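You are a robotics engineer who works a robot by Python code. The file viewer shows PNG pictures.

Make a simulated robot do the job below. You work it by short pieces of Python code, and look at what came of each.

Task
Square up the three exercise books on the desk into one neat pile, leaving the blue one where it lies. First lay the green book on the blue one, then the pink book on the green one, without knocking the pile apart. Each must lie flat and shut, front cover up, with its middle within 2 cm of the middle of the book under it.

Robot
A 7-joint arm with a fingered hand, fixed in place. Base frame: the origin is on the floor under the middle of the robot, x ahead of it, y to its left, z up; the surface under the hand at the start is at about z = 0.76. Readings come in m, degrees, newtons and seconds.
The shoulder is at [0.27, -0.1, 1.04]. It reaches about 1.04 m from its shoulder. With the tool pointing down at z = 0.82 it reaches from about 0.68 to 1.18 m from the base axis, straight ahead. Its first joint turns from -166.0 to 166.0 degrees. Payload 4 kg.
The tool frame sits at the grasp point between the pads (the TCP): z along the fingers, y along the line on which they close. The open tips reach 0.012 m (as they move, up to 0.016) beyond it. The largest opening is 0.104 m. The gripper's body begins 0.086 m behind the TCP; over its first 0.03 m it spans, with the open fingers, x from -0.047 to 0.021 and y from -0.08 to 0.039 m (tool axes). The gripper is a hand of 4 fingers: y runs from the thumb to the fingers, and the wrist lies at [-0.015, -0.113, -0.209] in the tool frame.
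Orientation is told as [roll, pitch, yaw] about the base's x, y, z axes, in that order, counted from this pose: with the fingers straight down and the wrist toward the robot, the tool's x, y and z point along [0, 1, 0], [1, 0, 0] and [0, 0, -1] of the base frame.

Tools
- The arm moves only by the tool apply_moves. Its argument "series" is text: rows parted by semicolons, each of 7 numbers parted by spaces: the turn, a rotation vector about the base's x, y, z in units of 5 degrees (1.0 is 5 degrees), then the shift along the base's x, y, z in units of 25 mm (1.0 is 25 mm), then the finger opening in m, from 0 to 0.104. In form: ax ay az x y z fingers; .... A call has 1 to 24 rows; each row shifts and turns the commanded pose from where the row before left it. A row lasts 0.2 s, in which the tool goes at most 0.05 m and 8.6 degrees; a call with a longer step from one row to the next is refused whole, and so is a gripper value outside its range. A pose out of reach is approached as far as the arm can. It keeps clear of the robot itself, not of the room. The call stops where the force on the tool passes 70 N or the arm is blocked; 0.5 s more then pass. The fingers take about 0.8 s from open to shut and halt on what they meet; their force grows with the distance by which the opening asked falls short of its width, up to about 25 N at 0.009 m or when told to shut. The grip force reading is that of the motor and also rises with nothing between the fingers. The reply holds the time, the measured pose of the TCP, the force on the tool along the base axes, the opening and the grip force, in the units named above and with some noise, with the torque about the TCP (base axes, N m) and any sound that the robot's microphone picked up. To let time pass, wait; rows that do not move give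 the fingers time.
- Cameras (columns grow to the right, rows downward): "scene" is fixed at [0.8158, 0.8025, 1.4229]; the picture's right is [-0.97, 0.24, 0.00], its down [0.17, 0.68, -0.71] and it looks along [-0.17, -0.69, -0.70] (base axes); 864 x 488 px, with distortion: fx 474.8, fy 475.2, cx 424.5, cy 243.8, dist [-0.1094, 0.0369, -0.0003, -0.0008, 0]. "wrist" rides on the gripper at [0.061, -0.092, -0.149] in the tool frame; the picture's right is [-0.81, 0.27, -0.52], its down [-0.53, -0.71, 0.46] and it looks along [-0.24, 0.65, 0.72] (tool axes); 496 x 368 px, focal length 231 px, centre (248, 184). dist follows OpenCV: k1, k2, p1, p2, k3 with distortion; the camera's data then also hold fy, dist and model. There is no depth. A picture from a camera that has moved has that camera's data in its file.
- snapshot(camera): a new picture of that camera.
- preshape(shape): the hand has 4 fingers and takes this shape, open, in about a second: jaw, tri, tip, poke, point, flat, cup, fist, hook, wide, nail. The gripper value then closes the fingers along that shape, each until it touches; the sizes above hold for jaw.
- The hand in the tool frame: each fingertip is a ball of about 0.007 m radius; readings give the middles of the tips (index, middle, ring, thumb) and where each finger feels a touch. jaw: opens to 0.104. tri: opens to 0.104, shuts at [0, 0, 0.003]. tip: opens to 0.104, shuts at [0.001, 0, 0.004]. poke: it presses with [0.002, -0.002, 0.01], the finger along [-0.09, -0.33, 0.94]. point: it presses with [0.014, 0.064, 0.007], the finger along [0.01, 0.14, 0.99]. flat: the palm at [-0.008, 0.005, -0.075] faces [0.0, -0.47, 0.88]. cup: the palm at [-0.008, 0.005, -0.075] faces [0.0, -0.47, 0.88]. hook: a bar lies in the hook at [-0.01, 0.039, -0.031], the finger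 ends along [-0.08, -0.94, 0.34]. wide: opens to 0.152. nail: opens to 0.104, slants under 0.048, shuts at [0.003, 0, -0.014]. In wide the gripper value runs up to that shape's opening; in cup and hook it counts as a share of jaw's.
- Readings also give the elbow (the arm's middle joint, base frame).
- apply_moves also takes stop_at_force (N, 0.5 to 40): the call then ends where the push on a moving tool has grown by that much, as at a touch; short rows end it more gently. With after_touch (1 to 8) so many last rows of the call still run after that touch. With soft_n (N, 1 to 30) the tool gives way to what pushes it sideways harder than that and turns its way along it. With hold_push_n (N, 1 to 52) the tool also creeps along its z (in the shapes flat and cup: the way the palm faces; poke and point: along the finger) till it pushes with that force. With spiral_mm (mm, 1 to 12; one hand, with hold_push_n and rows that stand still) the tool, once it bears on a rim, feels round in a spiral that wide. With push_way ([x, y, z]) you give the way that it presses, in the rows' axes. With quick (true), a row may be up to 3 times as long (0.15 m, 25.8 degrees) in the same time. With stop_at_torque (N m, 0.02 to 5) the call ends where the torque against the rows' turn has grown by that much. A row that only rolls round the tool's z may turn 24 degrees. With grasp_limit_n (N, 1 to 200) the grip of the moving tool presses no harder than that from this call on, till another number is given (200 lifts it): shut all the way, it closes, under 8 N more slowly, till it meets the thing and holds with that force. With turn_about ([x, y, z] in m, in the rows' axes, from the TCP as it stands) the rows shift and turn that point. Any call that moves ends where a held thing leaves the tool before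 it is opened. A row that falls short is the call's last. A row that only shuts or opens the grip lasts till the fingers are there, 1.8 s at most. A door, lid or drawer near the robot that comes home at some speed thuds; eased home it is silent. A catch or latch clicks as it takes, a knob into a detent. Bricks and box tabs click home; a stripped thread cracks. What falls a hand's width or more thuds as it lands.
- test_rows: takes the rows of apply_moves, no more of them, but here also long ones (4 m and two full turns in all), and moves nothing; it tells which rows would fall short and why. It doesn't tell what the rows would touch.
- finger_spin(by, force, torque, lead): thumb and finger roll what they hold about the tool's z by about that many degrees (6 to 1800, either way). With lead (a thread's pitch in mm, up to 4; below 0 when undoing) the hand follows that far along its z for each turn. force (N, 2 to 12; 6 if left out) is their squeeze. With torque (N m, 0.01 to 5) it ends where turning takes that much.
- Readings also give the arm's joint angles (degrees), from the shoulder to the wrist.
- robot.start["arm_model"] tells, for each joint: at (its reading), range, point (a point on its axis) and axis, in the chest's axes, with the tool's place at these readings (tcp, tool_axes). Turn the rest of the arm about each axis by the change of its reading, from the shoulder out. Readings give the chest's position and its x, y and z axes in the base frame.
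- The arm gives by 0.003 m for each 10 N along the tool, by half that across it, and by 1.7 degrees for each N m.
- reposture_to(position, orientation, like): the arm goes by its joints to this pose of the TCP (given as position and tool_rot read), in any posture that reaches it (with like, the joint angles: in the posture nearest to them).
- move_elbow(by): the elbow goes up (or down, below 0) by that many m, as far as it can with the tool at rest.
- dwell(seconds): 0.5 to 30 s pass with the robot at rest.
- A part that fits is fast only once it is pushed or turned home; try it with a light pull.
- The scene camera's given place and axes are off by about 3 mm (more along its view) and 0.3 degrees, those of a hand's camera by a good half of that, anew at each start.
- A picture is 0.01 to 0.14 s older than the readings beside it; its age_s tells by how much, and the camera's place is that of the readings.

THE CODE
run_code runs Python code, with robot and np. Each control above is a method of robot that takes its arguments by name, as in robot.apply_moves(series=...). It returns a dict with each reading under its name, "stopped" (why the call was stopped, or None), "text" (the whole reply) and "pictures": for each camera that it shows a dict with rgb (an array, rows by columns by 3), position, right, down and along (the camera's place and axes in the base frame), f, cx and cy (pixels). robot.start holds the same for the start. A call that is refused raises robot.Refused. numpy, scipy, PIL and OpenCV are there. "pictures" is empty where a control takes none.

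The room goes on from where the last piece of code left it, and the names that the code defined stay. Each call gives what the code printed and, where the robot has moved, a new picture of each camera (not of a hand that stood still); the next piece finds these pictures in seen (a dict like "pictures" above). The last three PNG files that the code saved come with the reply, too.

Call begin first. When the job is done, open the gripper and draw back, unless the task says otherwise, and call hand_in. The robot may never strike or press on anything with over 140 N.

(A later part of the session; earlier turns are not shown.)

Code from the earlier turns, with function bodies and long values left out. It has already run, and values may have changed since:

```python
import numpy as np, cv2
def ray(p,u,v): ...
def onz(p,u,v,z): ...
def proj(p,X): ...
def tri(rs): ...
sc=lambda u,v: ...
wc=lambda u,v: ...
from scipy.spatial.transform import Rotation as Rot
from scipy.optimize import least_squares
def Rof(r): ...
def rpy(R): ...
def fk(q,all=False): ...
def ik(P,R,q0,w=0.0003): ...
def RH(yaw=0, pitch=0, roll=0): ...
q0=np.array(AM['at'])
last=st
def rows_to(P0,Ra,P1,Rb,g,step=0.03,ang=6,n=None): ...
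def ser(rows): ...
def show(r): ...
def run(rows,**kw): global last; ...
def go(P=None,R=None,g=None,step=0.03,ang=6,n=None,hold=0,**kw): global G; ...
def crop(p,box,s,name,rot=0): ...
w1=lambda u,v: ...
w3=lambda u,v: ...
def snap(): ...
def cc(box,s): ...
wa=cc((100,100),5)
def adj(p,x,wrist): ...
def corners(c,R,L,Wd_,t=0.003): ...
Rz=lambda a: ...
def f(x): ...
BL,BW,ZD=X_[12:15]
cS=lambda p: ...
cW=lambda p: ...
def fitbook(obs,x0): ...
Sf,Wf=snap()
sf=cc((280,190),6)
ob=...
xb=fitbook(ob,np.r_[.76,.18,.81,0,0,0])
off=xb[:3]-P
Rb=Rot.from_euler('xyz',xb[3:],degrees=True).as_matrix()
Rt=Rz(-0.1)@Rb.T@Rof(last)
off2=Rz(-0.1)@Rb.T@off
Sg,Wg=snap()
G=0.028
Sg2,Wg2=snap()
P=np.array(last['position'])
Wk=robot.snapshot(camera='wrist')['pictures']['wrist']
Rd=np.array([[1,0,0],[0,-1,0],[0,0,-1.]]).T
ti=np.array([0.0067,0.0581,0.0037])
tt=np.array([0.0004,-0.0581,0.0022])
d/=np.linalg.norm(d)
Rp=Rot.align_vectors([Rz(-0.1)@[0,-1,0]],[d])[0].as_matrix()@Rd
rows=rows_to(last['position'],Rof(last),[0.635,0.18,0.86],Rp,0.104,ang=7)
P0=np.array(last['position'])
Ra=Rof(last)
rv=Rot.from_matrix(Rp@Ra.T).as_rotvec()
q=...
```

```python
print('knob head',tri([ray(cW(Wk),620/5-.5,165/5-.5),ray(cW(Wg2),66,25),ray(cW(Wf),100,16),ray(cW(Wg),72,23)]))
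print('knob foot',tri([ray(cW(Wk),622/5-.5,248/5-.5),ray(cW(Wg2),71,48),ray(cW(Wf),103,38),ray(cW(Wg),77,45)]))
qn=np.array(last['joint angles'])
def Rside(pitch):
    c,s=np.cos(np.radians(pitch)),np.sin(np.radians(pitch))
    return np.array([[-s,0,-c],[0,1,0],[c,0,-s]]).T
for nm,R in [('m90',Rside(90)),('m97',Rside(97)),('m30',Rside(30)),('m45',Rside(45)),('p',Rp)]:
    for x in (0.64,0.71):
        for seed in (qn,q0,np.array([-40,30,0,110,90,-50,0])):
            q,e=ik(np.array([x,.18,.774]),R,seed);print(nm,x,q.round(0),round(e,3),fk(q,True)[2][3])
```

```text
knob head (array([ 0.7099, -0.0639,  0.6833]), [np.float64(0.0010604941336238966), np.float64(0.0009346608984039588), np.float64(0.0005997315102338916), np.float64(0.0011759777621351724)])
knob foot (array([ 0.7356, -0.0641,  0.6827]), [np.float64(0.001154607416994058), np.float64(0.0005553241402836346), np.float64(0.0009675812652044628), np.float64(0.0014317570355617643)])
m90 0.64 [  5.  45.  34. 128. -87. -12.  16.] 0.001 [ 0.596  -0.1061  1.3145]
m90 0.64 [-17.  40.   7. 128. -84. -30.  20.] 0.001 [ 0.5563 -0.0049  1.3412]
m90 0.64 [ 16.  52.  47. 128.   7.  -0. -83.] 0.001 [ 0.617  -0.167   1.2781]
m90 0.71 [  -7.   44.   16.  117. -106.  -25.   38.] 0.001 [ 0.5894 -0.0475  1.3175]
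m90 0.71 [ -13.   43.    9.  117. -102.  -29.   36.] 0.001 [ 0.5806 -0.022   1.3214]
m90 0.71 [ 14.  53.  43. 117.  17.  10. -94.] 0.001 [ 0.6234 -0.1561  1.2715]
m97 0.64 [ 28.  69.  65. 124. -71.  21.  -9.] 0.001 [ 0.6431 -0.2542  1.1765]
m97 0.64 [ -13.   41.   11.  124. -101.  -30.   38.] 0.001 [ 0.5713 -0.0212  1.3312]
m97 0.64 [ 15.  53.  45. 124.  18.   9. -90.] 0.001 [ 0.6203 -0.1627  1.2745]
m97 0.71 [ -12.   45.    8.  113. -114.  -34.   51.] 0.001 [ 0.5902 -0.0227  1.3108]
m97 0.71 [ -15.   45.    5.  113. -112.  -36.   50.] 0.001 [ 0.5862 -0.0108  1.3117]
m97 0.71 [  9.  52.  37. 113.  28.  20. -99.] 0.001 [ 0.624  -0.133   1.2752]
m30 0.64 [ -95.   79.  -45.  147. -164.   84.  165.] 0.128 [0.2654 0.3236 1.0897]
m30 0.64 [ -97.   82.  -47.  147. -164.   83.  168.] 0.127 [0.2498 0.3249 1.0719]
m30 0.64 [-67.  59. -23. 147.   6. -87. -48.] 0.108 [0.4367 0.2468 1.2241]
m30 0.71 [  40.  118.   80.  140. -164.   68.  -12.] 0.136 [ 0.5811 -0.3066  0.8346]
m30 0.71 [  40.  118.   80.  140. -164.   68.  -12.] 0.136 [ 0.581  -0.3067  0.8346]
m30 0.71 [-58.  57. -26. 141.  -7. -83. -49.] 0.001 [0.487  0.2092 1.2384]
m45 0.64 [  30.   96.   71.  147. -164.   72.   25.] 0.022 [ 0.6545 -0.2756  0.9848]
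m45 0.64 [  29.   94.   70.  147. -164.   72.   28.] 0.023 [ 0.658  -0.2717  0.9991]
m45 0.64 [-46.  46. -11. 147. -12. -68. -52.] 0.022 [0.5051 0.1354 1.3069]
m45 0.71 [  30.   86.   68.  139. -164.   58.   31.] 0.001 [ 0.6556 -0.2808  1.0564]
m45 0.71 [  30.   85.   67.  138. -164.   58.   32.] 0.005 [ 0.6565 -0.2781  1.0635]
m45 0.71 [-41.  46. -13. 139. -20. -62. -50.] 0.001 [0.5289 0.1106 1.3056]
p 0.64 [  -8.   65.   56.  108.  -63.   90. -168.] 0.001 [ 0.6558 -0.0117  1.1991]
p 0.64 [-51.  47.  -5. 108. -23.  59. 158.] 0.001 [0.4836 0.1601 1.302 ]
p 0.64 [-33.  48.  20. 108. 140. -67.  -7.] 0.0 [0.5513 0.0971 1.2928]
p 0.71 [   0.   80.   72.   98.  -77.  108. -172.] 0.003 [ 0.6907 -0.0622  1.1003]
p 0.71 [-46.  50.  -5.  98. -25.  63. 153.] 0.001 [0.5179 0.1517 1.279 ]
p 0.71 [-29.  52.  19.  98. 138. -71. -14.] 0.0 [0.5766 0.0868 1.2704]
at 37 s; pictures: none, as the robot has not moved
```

```python
tr=np.array([-0.028,0.0589,-0.0003]);tm=np.array([-0.0107,0.0587,0.0038])
Rm=Rside(90);d=Rm@(tr-tt);d/=np.linalg.norm(d)
Rm=Rot.align_vectors([Rz(-0.1)@[0,1,0]],[d])[0].as_matrix()@Rm
Rm=Rot.from_euler('y',12,degrees=True).as_matrix()@Rm
print([Rm@t for t in (ti,tm,tr,tt)])
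Pq=np.array([0.63,0.18,0.86])
qt,e=ik(Pq,Rm,np.array([-17,40,7,128,-84,-30,20.]));print(qt,e)
rows=rows_to(last['position'],Rof(last),Pq,Rm,0.104,ang=7)
P0=np.array(last['position']);Ra=Rof(last);rv=Rot.from_matrix(Rm@Ra.T).as_rotvec();q=qn
for t in np.linspace(0,1,8):
    q,e=ik(P0,Rot.from_rotvec(rv*t).as_matrix()@Ra,q);print(q.round(0),round(e,4),fk(q,True)[2][5])
print(len(rows),robot.test_rows(series=ser(rows))['text'])
```

```text
[array([-0.0207,  0.0548, -0.0006]), array([-0.0043,  0.0595, -0.0042]), array([ 0.0129,  0.0638, -0.0038]), array([ 0.0127, -0.0566, -0.0037])]
[ -25.4535   33.3259   -4.5352  118.9452 -121.1847  -51.9222   54.1491] 0.0006044289257464419
[ -54.   44.   14.  137. -108.   69.   -9.] 0.0 [0.4153 0.2264 0.9455]
[-47.  37.  18. 134. -98.  55. -13.] 0.0002 [0.4466 0.2429 0.9961]
[-39.  33.  22. 131. -85.  43. -20.] 0.0003 [0.4896 0.2455 1.0403]
[-26.  31.  30. 127. -67.  34. -32.] 0.0004 [0.54   0.2339 1.0739]
[-10.  33.  42. 124. -50.  32. -44.] 0.0004 [0.593  0.2092 1.0937]
[  6.  40.  54. 121. -37.  33. -51.] 0.0003 [0.6436 0.174  1.0977]
[ 17.  48.  62. 119. -28.  34. -55.] 0.0001 [0.6867 0.1314 1.0855]
[ 26.  58.  67. 118. -21.  33. -56.] 0.0001 [0.7181 0.0857 1.0583]
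18 every row is in reach
fingertips at the last pose, as now bent (base frame): [[0.62, 0.2, 0.857], [0.636, 0.204, 0.854], [0.653, 0.209, 0.854], [0.636, 0.16, 0.856]]
at 37 s; pictures: scene, wrist
```

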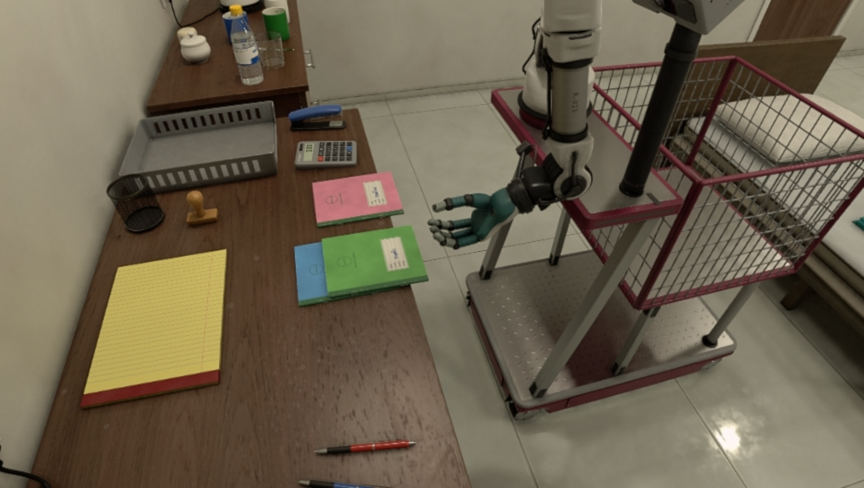

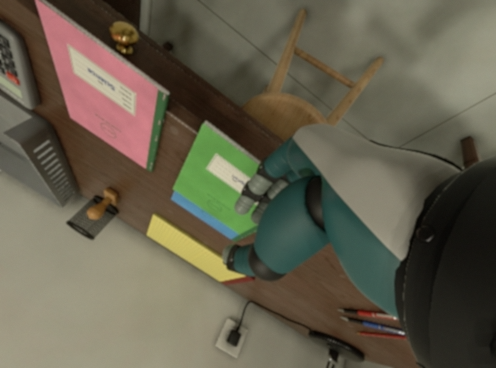

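```python
go([0.635,0.19,0.90],None,g=0.104)
Pq=np.array([0.63,0.177,0.89])
qt,e=ik(Pq,Rm,np.array([-17,40,7,128,-110,-40,45.]));qn=np.array(last['joint angles'])
path=np.array([fk(qn+(qt-qn)*t)[0] for t in np.linspace(0,1,9)]);print(qt,path)
if path[:,2].min()>0.86:
    last=robot.reposture_to(position=list(Pq),orientation=list(rpy(Rm)),like=list(qt));show(last)
```

```text
[ -20.1067   29.7369    1.6162  118.7501 -126.6148  -51.6845   60.0627] [[0.6339 0.1899 0.9013]
 [0.6497 0.1904 0.8624]
 [0.6585 0.1946 0.8321]
 [0.6617 0.2008 0.8125]
 [0.6605 0.2064 0.8048]
 [0.6561 0.209  0.8092]
 [0.649  0.2061 0.8256]
 [0.6402 0.1958 0.8529]
 [0.63   0.177  0.89  ]]
at 39 s; pictures: scene, wrist
```

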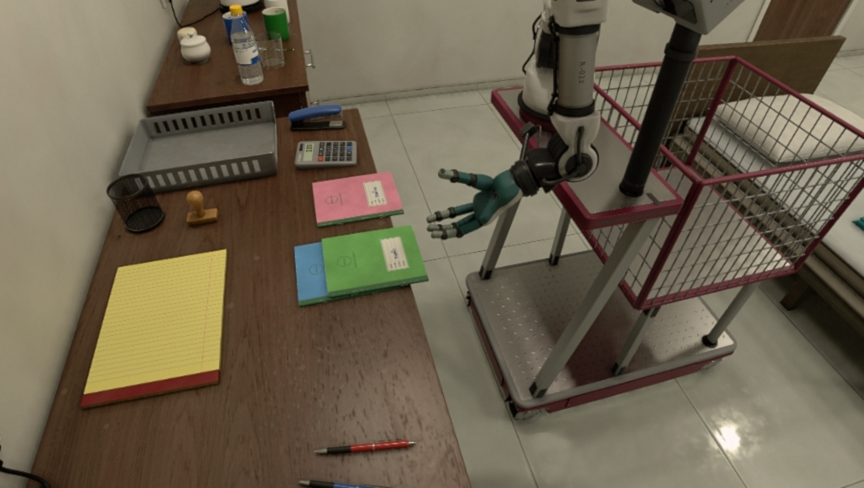

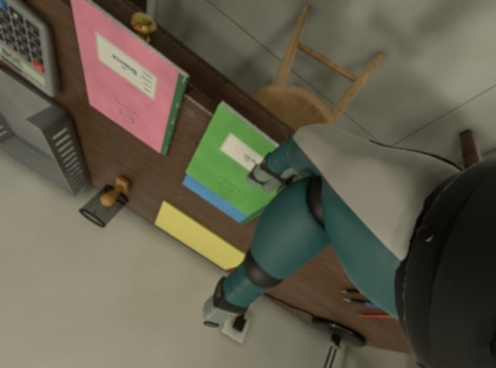

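```python
go([0.63,0.177,0.89],Rm,ang=6,hold=2);show(last);print(Rot.from_matrix(Rof(last)@Rm.T).as_rotvec(degrees=True))
```

```text
{'stopped': None, 'time_s': 43.9, 'position': [0.631, 0.1774, 0.8892], 'tool_rot': [12.4, -1.6, 103.4], 'wrist_force': [1.0, 0.4, 0.1], 'mean force': [-0.3, -0.04, 0.19], 'wrist_torque': [0.01, 0.02, 0.01], 'grip_width': 0.103, 'gripper_force': 0.1, 'shape': 'jaw', 'fingertips': [[0.0058, 0.0549, 0.0043], [-0.0114, 0.0598, 0.0045], [-0.027, 0.0606, 0.0006], [-0.0004, -0.0598, 0.0012]], 'joint angles': [23.5, 47.2, 60.3, 118.4, 0.9, 34.9, -73.3], 'elbow': [0.5768, -0.1971, 1.3116], "joints allow a turn about the tool's z of": [70.0, -160.0]}
[-0.1627  0.5679 -0.0826]
at 44 s; pictures: scene, wrist
```

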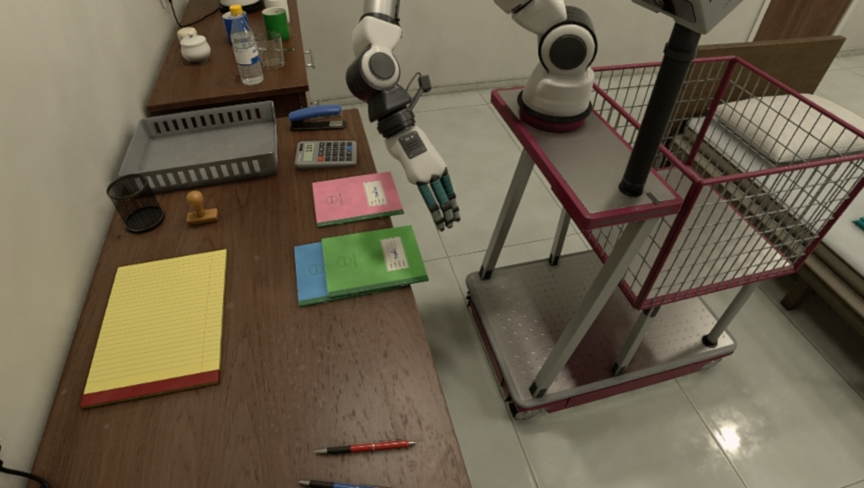

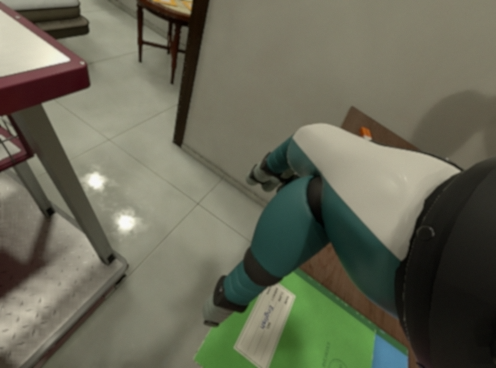

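```python
def tipsW(r=None):
    r=r or last
    return np.array(r['position'])+np.array(r['fingertips'])@Rof(r).T
def pushR(lean=12,yaw=-0.1):
    F=np.array(last['fingertips']);R=Rside(90);d=R@(F[2]-F[3]);d/=np.linalg.norm(d)
    R=Rot.align_vectors([Rz(yaw)@[0,1,0]],[d])[0].as_matrix()@R
    return Rot.from_euler('y',lean,degrees=True).as_matrix()@R,F
Rm,F=pushR();o=F@Rm.T;print(o)
mid=(o[2]+o[3])/2
go(np.array([0.640,0.1795,0.80])-mid,Rm,step=0.02)
go(np.array([0.640,0.1795,0.7708])-mid,Rm,step=0.005,hold=2);show(last);print(tipsW())
Sh,Wh=snap();crop(Wh,(120,120,400,368),4.5,'a.png');crop(Sh,(280,190,500,330),6,'b.png')
```

```text
[[-0.018   0.0524 -0.0008]
 [-0.0026  0.0608 -0.0043]
 [ 0.0129  0.065  -0.0037]
 [ 0.0127 -0.0583 -0.0036]]
{'stopped': None, 'time_s': 47.1, 'position': [0.6284, 0.1743, 0.7778], 'tool_rot': [11.8, -2.2, 101.9], 'wrist_force': [0.4, -0.6, -0.8], 'mean force': [-0.37, -0.04, -0.23], 'wrist_torque': [0.03, 0.0, 0.01], 'grip_width': 0.103, 'gripper_force': 0.1, 'shape': 'jaw', 'fingertips': [[0.0058, 0.0549, 0.0043], [-0.0114, 0.0598, 0.0045], [-0.027, 0.0606, 0.0006], [-0.0004, -0.0598, 0.0012]], 'joint angles': [18.9, 58.7, 51.3, 119.7, -4.7, 22.6, -76.6], 'elbow': [0.6365, -0.1907, 1.2395], "joints allow a turn about the tool's z of": [360.0, -170.0]}
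[[0.6106 0.2267 0.7769]
 [0.626  0.2351 0.7734]
 [0.6416 0.2392 0.774 ]
 [0.6409 0.1159 0.7742]]
at 47 s; pictures: scene, wrist, a.png, b.png
```

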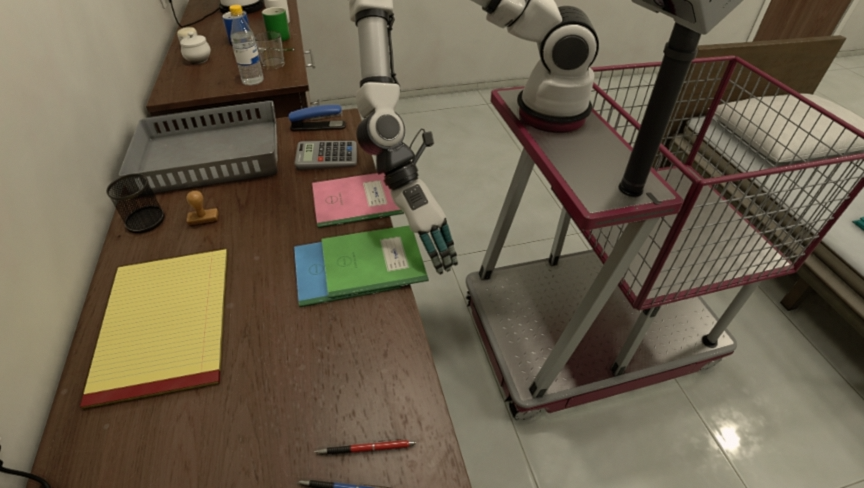

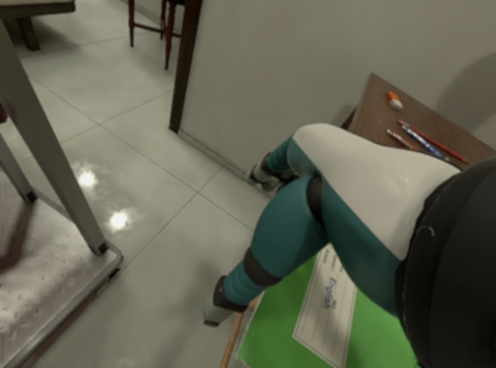

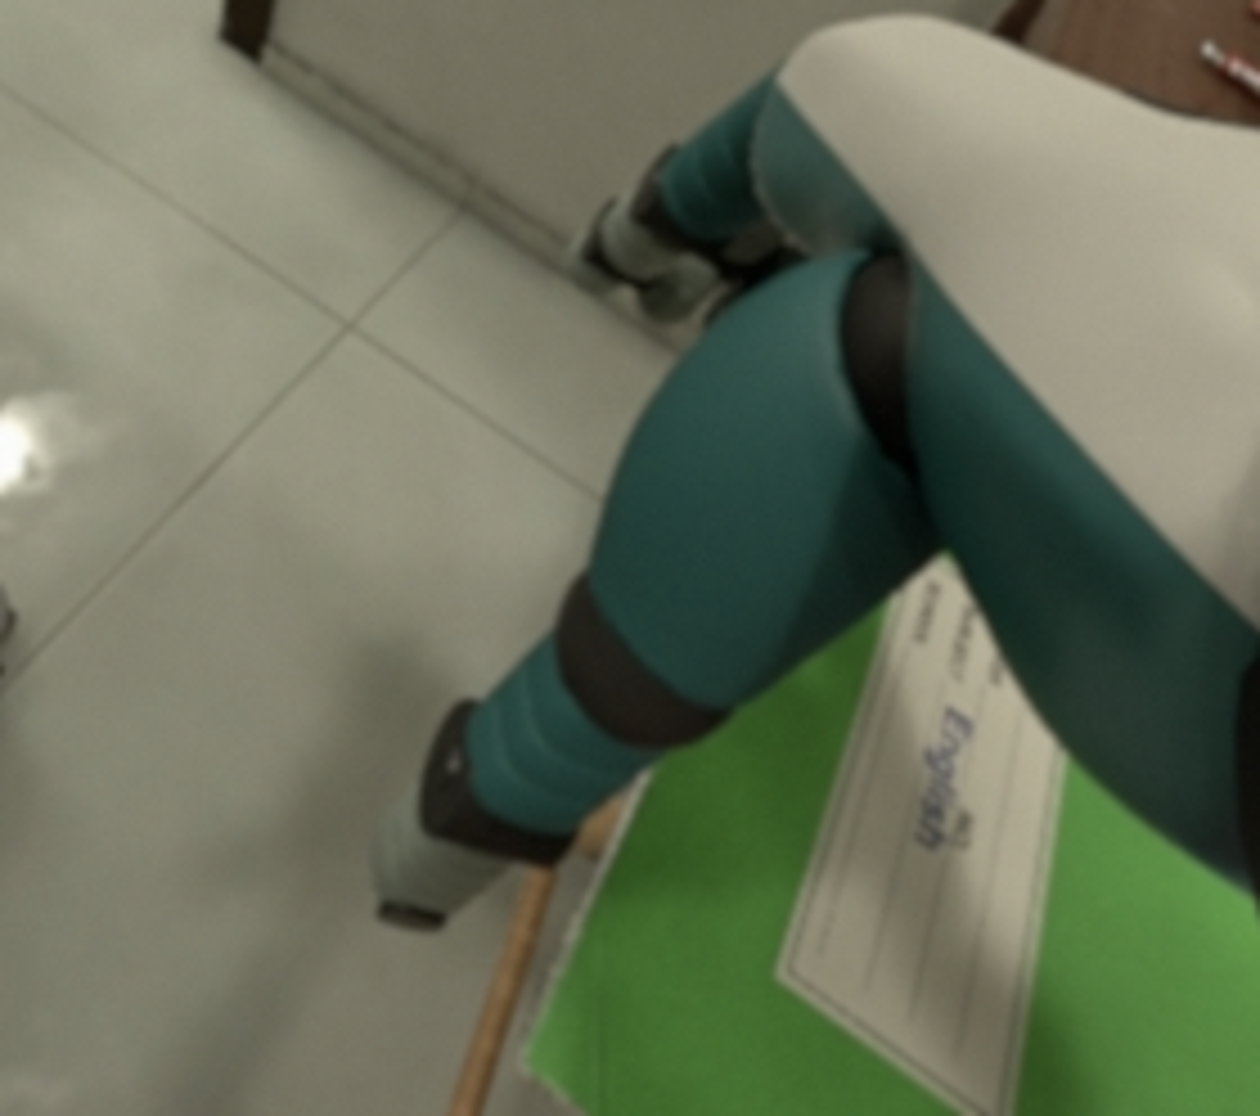

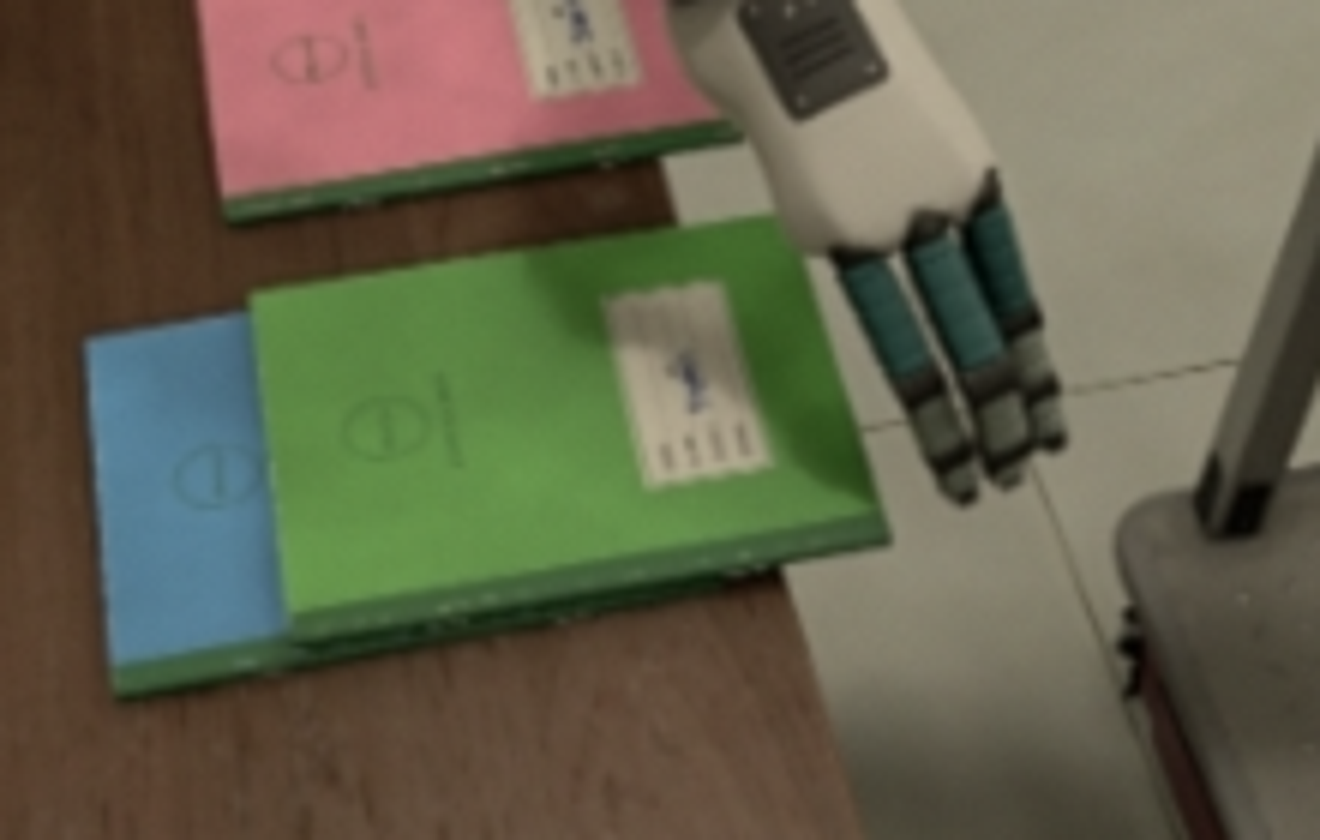

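```python
def rel(d,step=0.003,hold=2,**kw):
    d=np.array(d,float);n=int(max(1,np.ceil(np.linalg.norm(d)/step)))
    return run([[0,0,0]+list(d/n/0.025)+[G]]*n+[[0]*6+[G]]*hold,**kw)
rel([0.008,0.002,-0.0033],hold=3);print(tipsW())
rel([0.028,0,0],step=0.003,stop_at_force=4);show(last);print(tipsW())
Sh,Wh=snap();crop(Wh,(120,120,400,368),4.5,'a.png');crop(Sh,(280,190,500,330),6,'b.png')
```

```text
[[0.6182 0.2302 0.7723]
 [0.6336 0.2386 0.7688]
 [0.6492 0.2427 0.7694]
 [0.6485 0.1194 0.7696]]
{'stopped': None, 'time_s': 51.0, 'position': [0.6633, 0.178, 0.7731], 'tool_rot': [11.8, -2.2, 102.0], 'wrist_force': [-0.4, 0.3, 0.3], 'mean force': [-0.09, 0.52, 0.38], 'wrist_torque': [-0.02, -0.02, -0.03], 'grip_width': 0.103, 'gripper_force': 0.1, 'shape': 'jaw', 'fingertips': [[0.0058, 0.0549, 0.0043], [-0.0114, 0.0598, 0.0045], [-0.027, 0.0606, 0.0006], [-0.0004, -0.0598, 0.0012]], 'joint angles': [18.1, 60.5, 50.7, 113.4, -5.3, 27.2, -77.0], 'elbow': [0.6401, -0.1936, 1.2285], "joints allow a turn about the tool's z of": [360.0, -160.0]}
[[0.6455 0.2304 0.7722]
 [0.6608 0.2388 0.7687]
 [0.6764 0.2429 0.7693]
 [0.6759 0.1196 0.7695]]
at 51 s; pictures: scene, wrist, a.png, b.png
```

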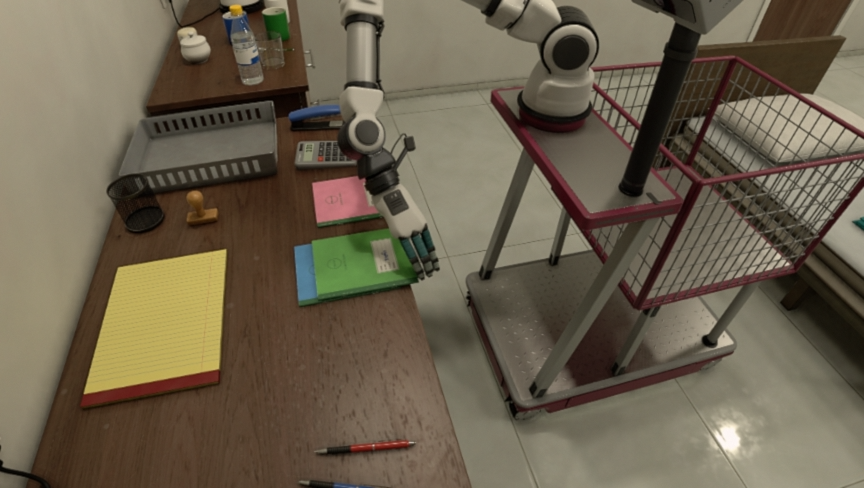

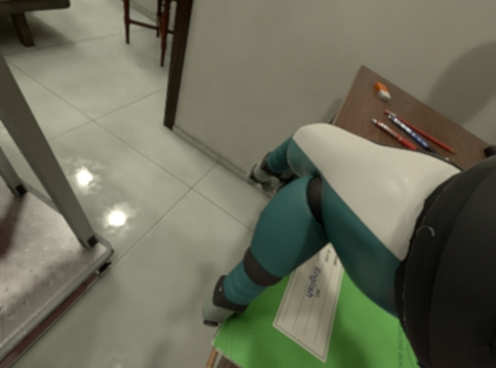

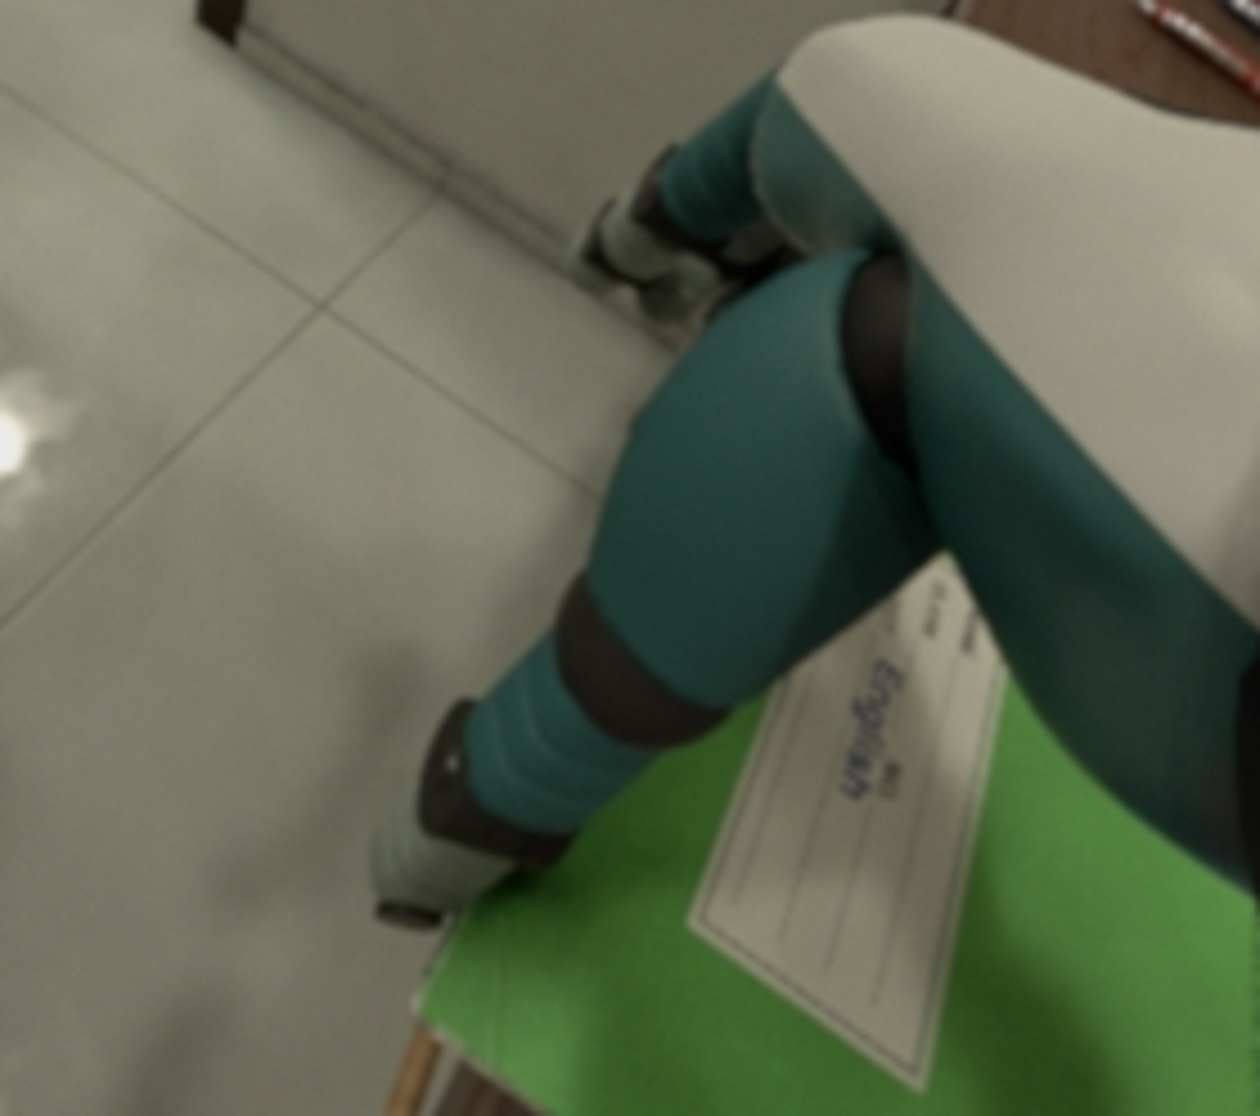

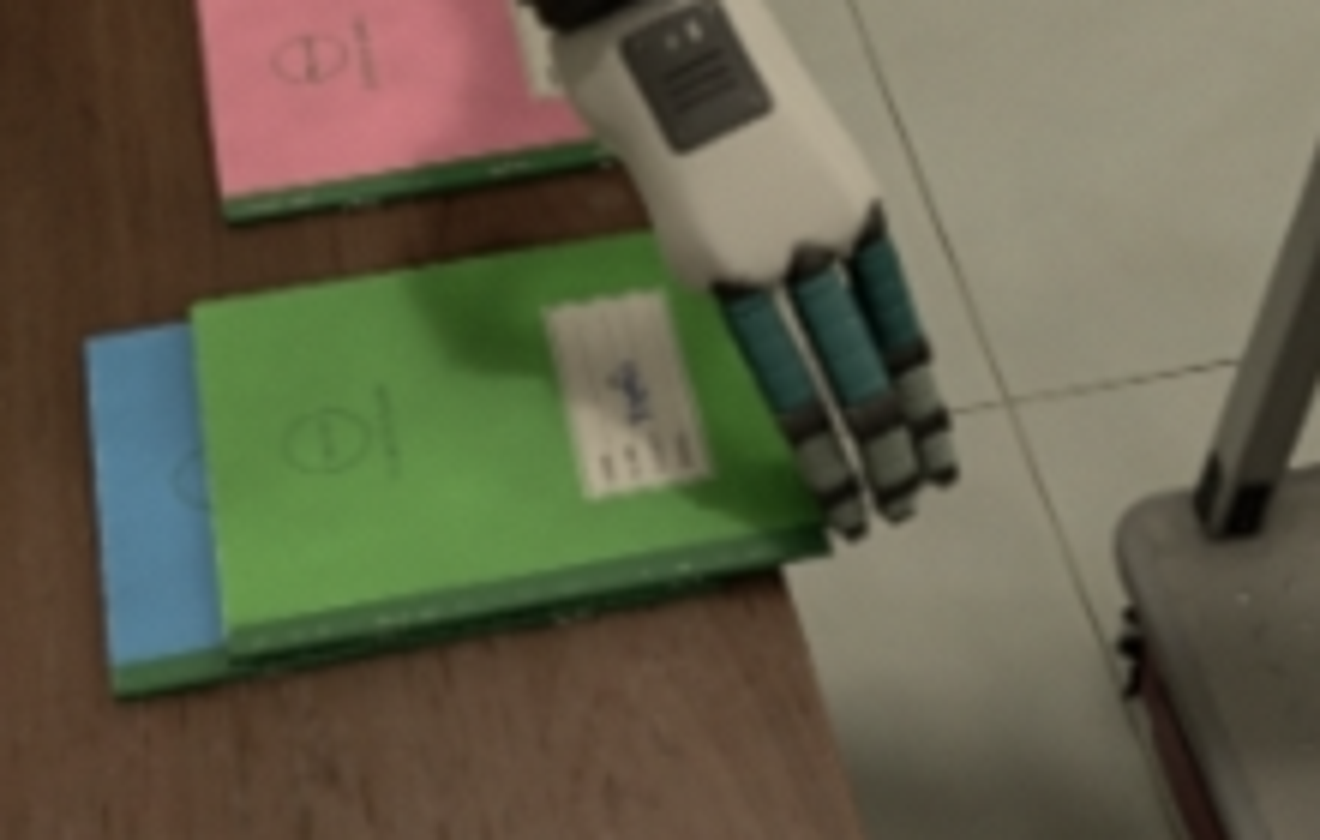

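```python
def flat(p,pts,z):
    # pts: {corner index: uv}
    Xs={i:onz(p,*uv,z) for i,uv in pts.items()}
    s=least_squares(lambda x:np.concatenate([(corners([x[0],x[1],0],Rz(x[2]),BL,BW)[i]-X)[:2] for i,X in Xs.items()]),[.8,.18,0]);return s.x
print('blue',flat(cS(Sh),{0:sf(113,689),1:sf(85,341),3:sf(722,576)},ZD+.006))
print('green',flat(cS(Sh),{0:sf(229,649),1:sf(191,304),3:sf(829,546)},ZD+.012))
rel([0.005,0,0.0012],step=0.003,hold=0)
rel([0.025,0,0],step=0.0025,stop_at_force=4);show(last);print(tipsW())
Sh,Wh=snap();crop(Wh,(120,120,400,368),4.5,'a.png');crop(Sh,(280,190,500,330),6,'b.png')
```

```text
blue [0.8087 0.1795 0.2738]
green [ 0.7736  0.1788 -0.6948]
{'stopped': None, 'time_s': 54.6, 'position': [0.6932, 0.1765, 0.7748], 'tool_rot': [11.8, -2.2, 102.0], 'wrist_force': [0.4, -0.4, -0.5], 'mean force': [0.02, 0.01, -0.11], 'wrist_torque': [0.03, 0.0, 0.01], 'grip_width': 0.103, 'gripper_force': 0.1, 'shape': 'jaw', 'fingertips': [[0.0058, 0.0549, 0.0043], [-0.0114, 0.0598, 0.0045], [-0.027, 0.0606, 0.0006], [-0.0004, -0.0598, 0.0012]], 'joint angles': [17.7, 61.7, 50.4, 108.2, -5.6, 31.4, -77.4], 'elbow': [0.6464, -0.1876, 1.2196], "joints allow a turn about the tool's z of": [100.0, -150.0]}
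[[0.6754 0.2289 0.7739]
 [0.6907 0.2373 0.7704]
 [0.7063 0.2414 0.771 ]
 [0.7058 0.1181 0.7712]]
at 55 s; pictures: scene, wrist, a.png, b.png
```

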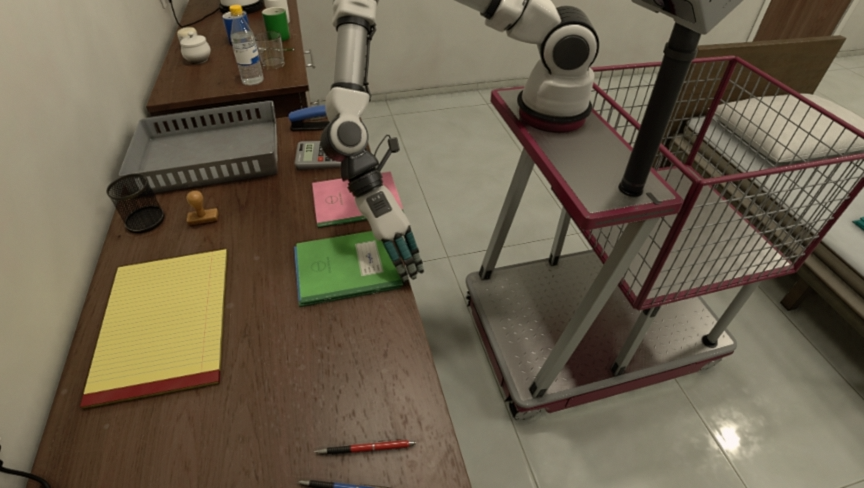

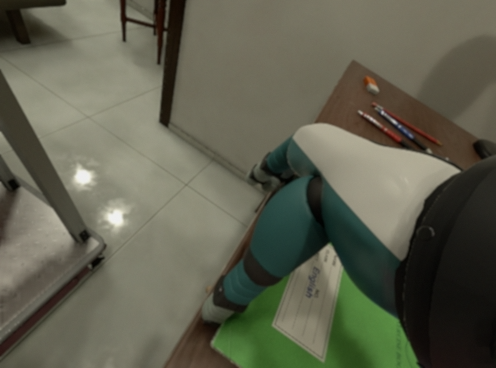

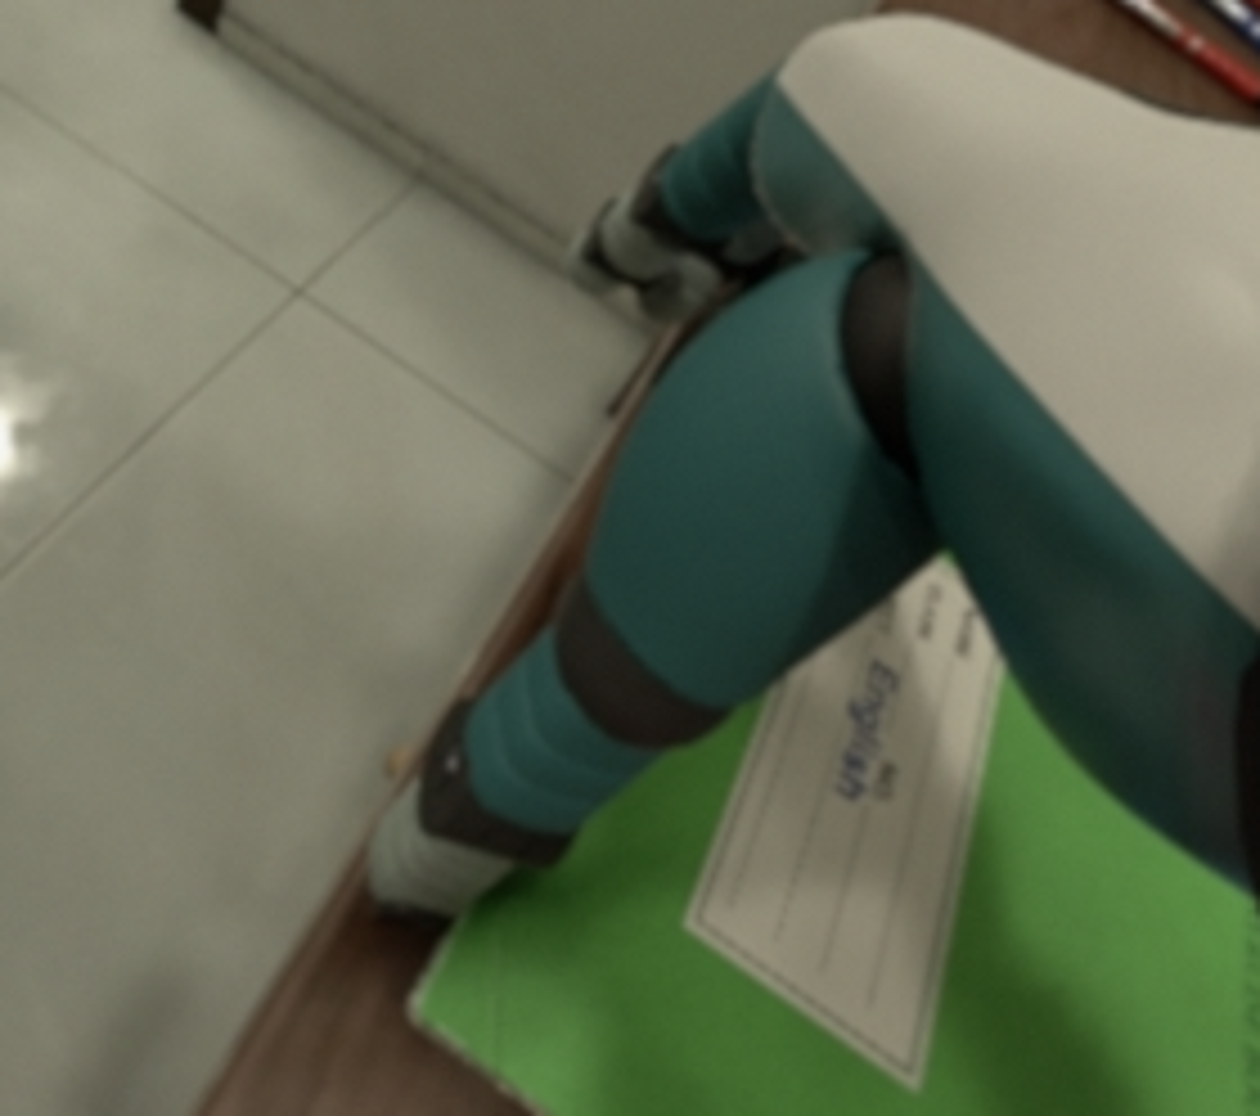

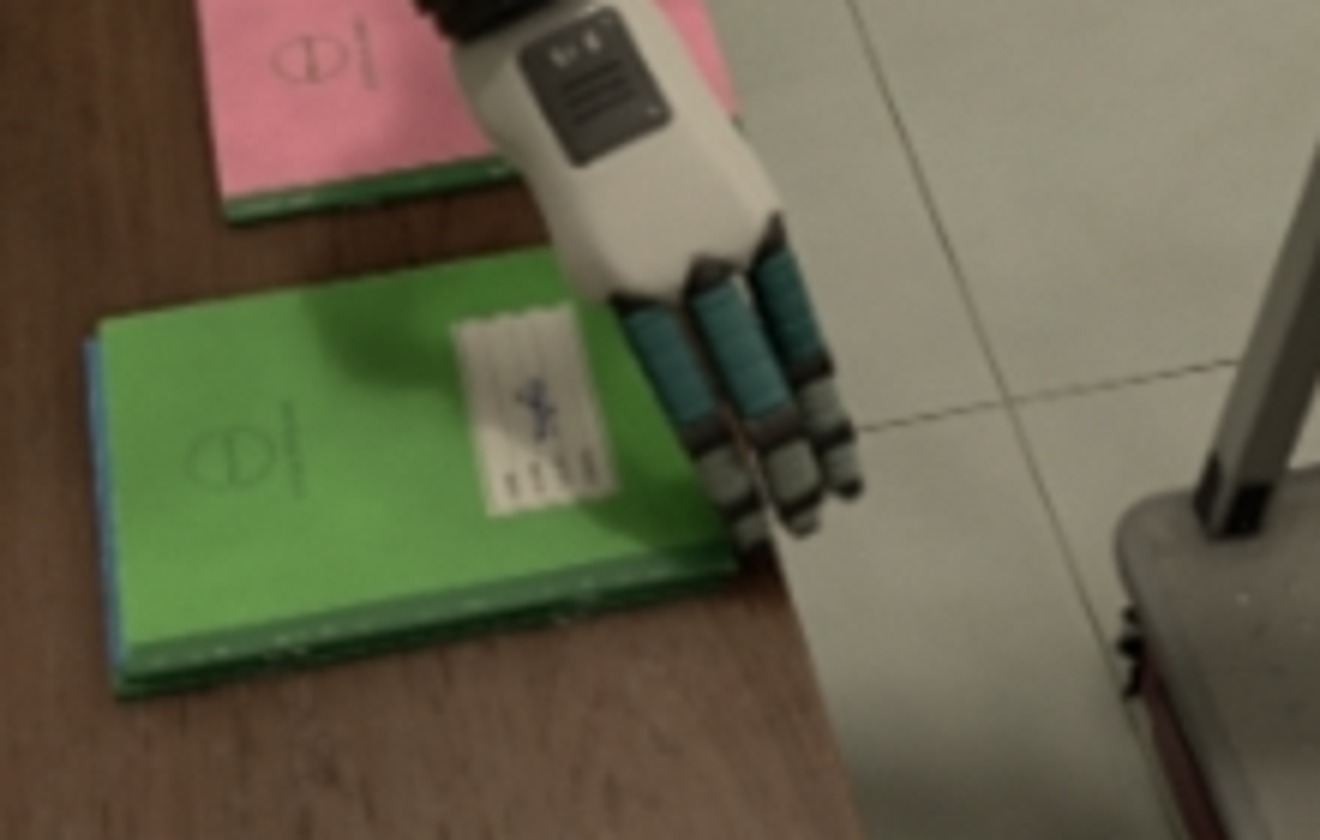

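```python
print('green',flat(cS(Sh),{0:sf(124,667),1:sf(98,320),3:sf(736,561)},ZD+.012))
rel([0.004,0.001,0],step=0.001,hold=3);print(tipsW())
rel([-0.02,0,0],step=0.005,hold=0)
rel([-0.04,0,0.11],step=0.02,hold=2);show(last)
Si,Wi=snap();crop(Si,(280,160,440,320),8,'b.png')
```

```text
green [ 0.8036  0.1783 -0.4014]
[[0.68   0.2299 0.773 ]
 [0.6954 0.2383 0.7695]
 [0.711  0.2424 0.7701]
 [0.7103 0.1191 0.7703]]
{'stopped': None, 'time_s': 59.1, 'position': [0.6368, 0.1781, 0.8836], 'tool_rot': [11.8, -2.2, 102.0], 'wrist_force': [0.5, -0.5, -0.1], 'mean force': [0.17, 0.26, 0.44], 'wrist_torque': [0.02, 0.02, 0.01], 'grip_width': 0.103, 'gripper_force': 0.1, 'shape': 'jaw', 'fingertips': [[0.0058, 0.0549, 0.0043], [-0.0114, 0.0598, 0.0045], [-0.027, 0.0606, 0.0006], [-0.0004, -0.0598, 0.0012]], 'joint angles': [24.1, 48.4, 60.5, 118.4, 0.0, 33.2, -72.5], 'elbow': [0.5842, -0.2036, 1.3074], "joints allow a turn about the tool's z of": [70.0, -160.0]}
at 59 s; pictures: scene, wrist, b.png
```

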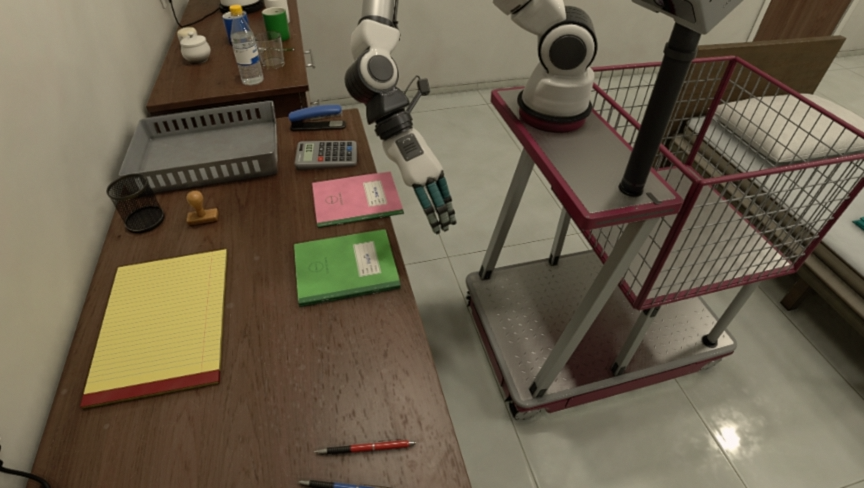

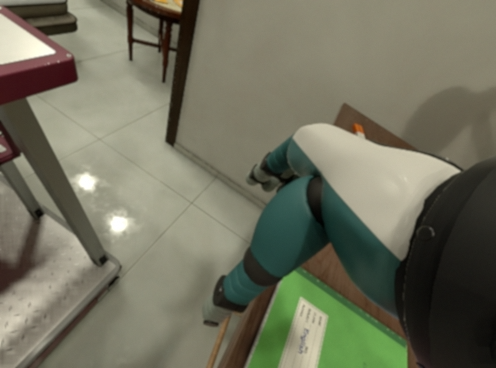

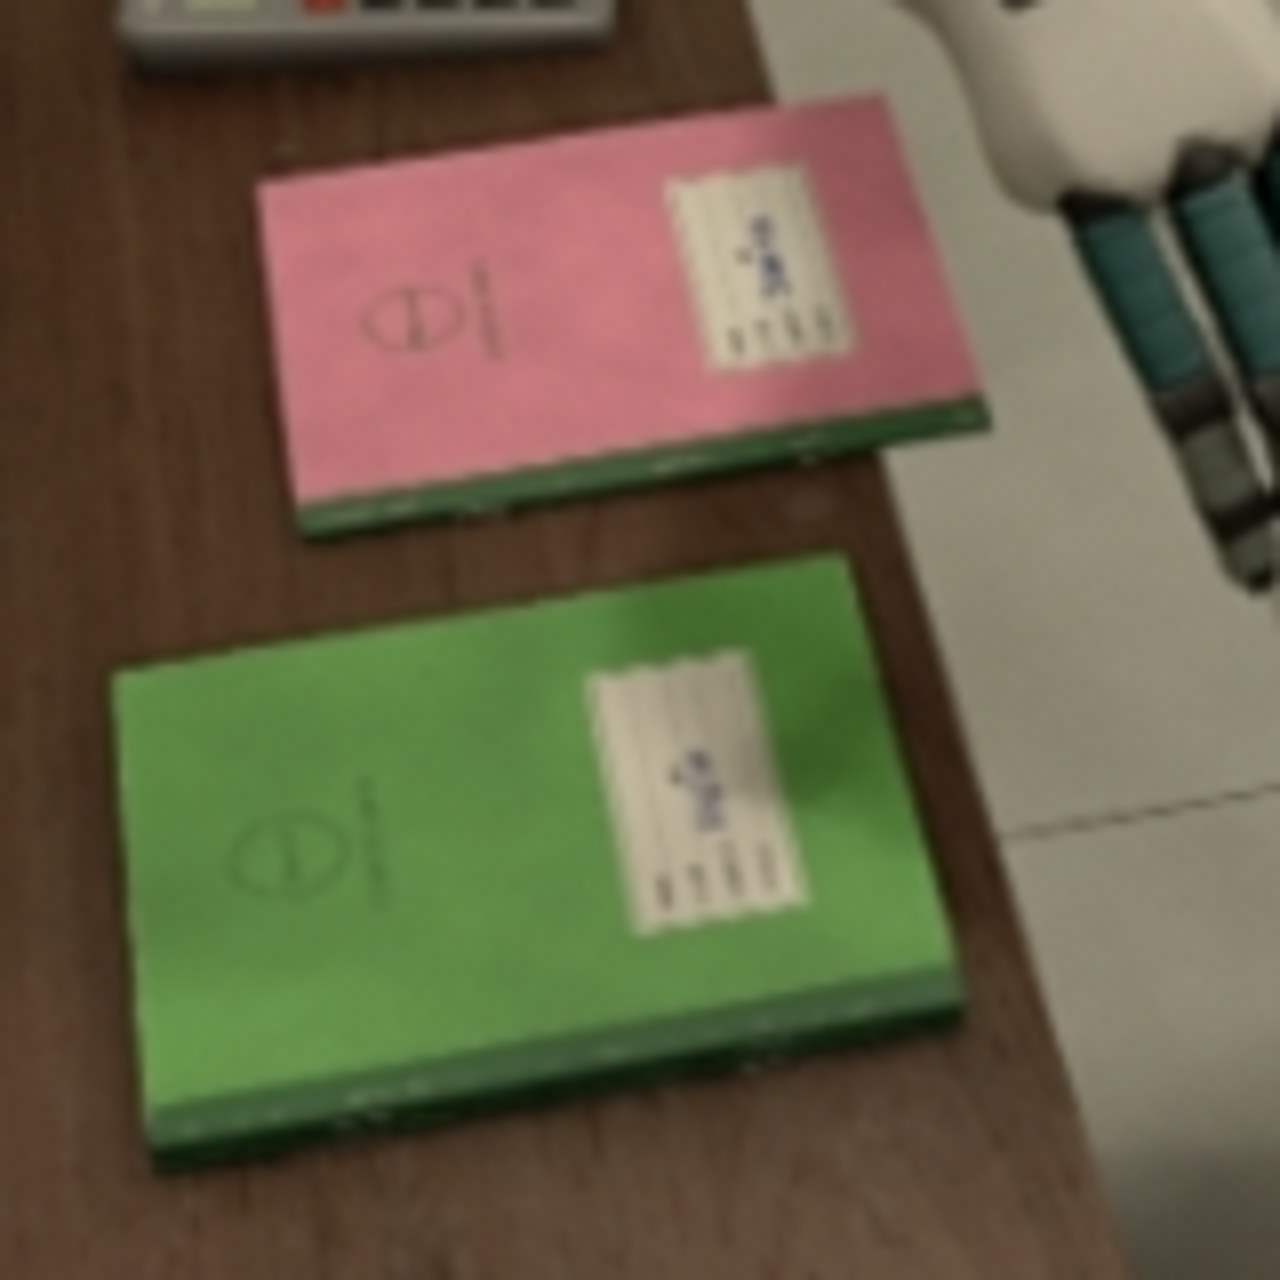

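```python
si=cc((280,160),8)
print('green',flat(cS(Si),{0:si(149,1138),1:si(111,675),2:si(843,552),3:si(961,996)},ZD+.012))
print('pink',flat(cS(Si),{0:si(300,531),1:si(256,186),2:si(884,94),3:si(991,420)},ZD+.006))
qs=np.array([-35,55,9,138,-121,67,12.])
for yaw in (-12,-15,-18,-22):
    for P,pi in (([.68,-.005,.763],0),([.655,.0,.763],0),([.678,-.005,.795],-5),([.678,.03,.805],-7)):
        q,e=ik(np.array(P),RH(yaw,pi),qs);print(yaw,P,q.round(0),round(e,4),fk(q,True)[2][5])
```

```text
green [ 0.808   0.1795 -0.177 ]
pink [ 0.7587 -0.0181 -0.0225]
-12 [0.68, -0.005, 0.763] [ -32.   58.    5.  147. -139.   74.   15.] 0.013 [0.4792 0.056  0.8754]
-12 [0.655, 0.0, 0.763] [ -36.   59.    7.  147. -131.   75.   17.] 0.0773 [0.4575 0.0754 0.8689]
-12 [0.678, -0.005, 0.795] [ -36.   56.    4.  147. -131.   77.   15.] 0.0758 [0.4722 0.0718 0.8824]
-12 [0.678, 0.03, 0.805] [ -38.   54.    6.  147. -131.   77.   14.] 0.0001 [0.4644 0.0907 0.8921]
-15 [0.68, -0.005, 0.763] [ -32.   57.    6.  146. -136.   72.   15.] 0.0002 [0.4818 0.0636 0.8764]
-15 [0.655, 0.0, 0.763] [ -35.   58.    7.  147. -130.   74.   17.] 0.0392 [0.4591 0.0773 0.8728]
-15 [0.678, -0.005, 0.795] [ -35.   55.    5.  147. -130.   76.   15.] 0.0359 [0.4735 0.0739 0.8865]
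-15 [0.678, 0.03, 0.805] [ -38.   54.    7.  145. -127.   75.   13.] 0.0001 [0.4679 0.1017 0.8921]
-18 [0.68, -0.005, 0.763] [ -32.   57.    6.  145. -132.   71.   15.] 0.0001 [0.4856 0.0739 0.8764]
-18 [0.655, 0.0, 0.763] [ -35.   58.    8.  147. -130.   73.   18.] 0.001 [0.4607 0.0791 0.8764]
-18 [0.678, -0.005, 0.795] [ -35.   54.    6.  147. -129.   74.   15.] 0.0001 [0.475  0.0767 0.8898]
-18 [0.678, 0.03, 0.805] [ -39.   53.    8.  144. -123.   74.   12.] 0.0001 [0.4719 0.1126 0.8921]
-22 [0.68, -0.005, 0.763] [ -33.   56.    7.  143. -127.   69.   14.] 0.0001 [0.4916 0.0872 0.8764]
-22 [0.655, 0.0, 0.763] [ -35.   57.    9.  145. -125.   71.   17.] 0.0001 [0.4666 0.0922 0.8765]
-22 [0.678, -0.005, 0.795] [ -35.   54.    7.  145. -124.   72.   14.] 0.0001 [0.4812 0.0906 0.8898]
-22 [0.678, 0.03, 0.805] [ -39.   53.    9.  142. -117.   72.   11.] 0.0 [0.4782 0.1268 0.8921]
at 59 s; pictures: none, as the robot has not moved
```

```python
go([0.635,0.19,0.89],RH(-20),g=0.028,ang=6,hold=2);show(last)
rows=rows_to(last['position'],Rof(last),[0.64,0.12,0.763],RH(-20),G,n=4)+rows_to([0.64,0.12,0.763],RH(-20),[0.648,0.01,0.763],RH(-20),G,n=4)+rows_to([0.648,0.01,0.763],RH(-20),[0.68,-0.008,0.763],RH(-20),G,n=3)+rows_to([0.68,-0.008,0.763],RH(-20),[0.678,-0.004,0.80],RH(-20,-6),G,n=3)
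print(robot.test_rows(series=ser(rows))['text'])
```

```text
{'stopped': None, 'time_s': 64.3, 'position': [0.6358, 0.1894, 0.8897], 'tool_rot': [-69.8, 89.7, 90.1], 'wrist_force': [0.2, -0.3, 0.8], 'mean force': [-0.08, 0.03, 0.05], 'wrist_torque': [-0.02, 0.01, 0.03], 'grip_width': 0.0285, 'gripper_force': 0.0, 'shape': 'jaw', 'fingertips': [[0.0057, 0.0202, 0.004], [-0.0106, 0.0206, 0.0028], [-0.0279, 0.0221, -0.0001], [-0.0005, -0.0205, 0.0026]], 'joint angles': [-55.0, 36.5, 11.9, 129.9, -86.9, 59.7, -16.8], 'elbow': [0.4275, 0.138, 1.3579], "joints allow a turn about the tool's z of": [90.0, -180.0]}
every row is in reach
fingertips at the last pose, as now bent (base frame): [[0.682, -0.011, 0.78], [0.687, 0.005, 0.78], [0.69, 0.022, 0.778], [0.679, -0.004, 0.821]]
at 64 s; pictures: scene, wrist
```

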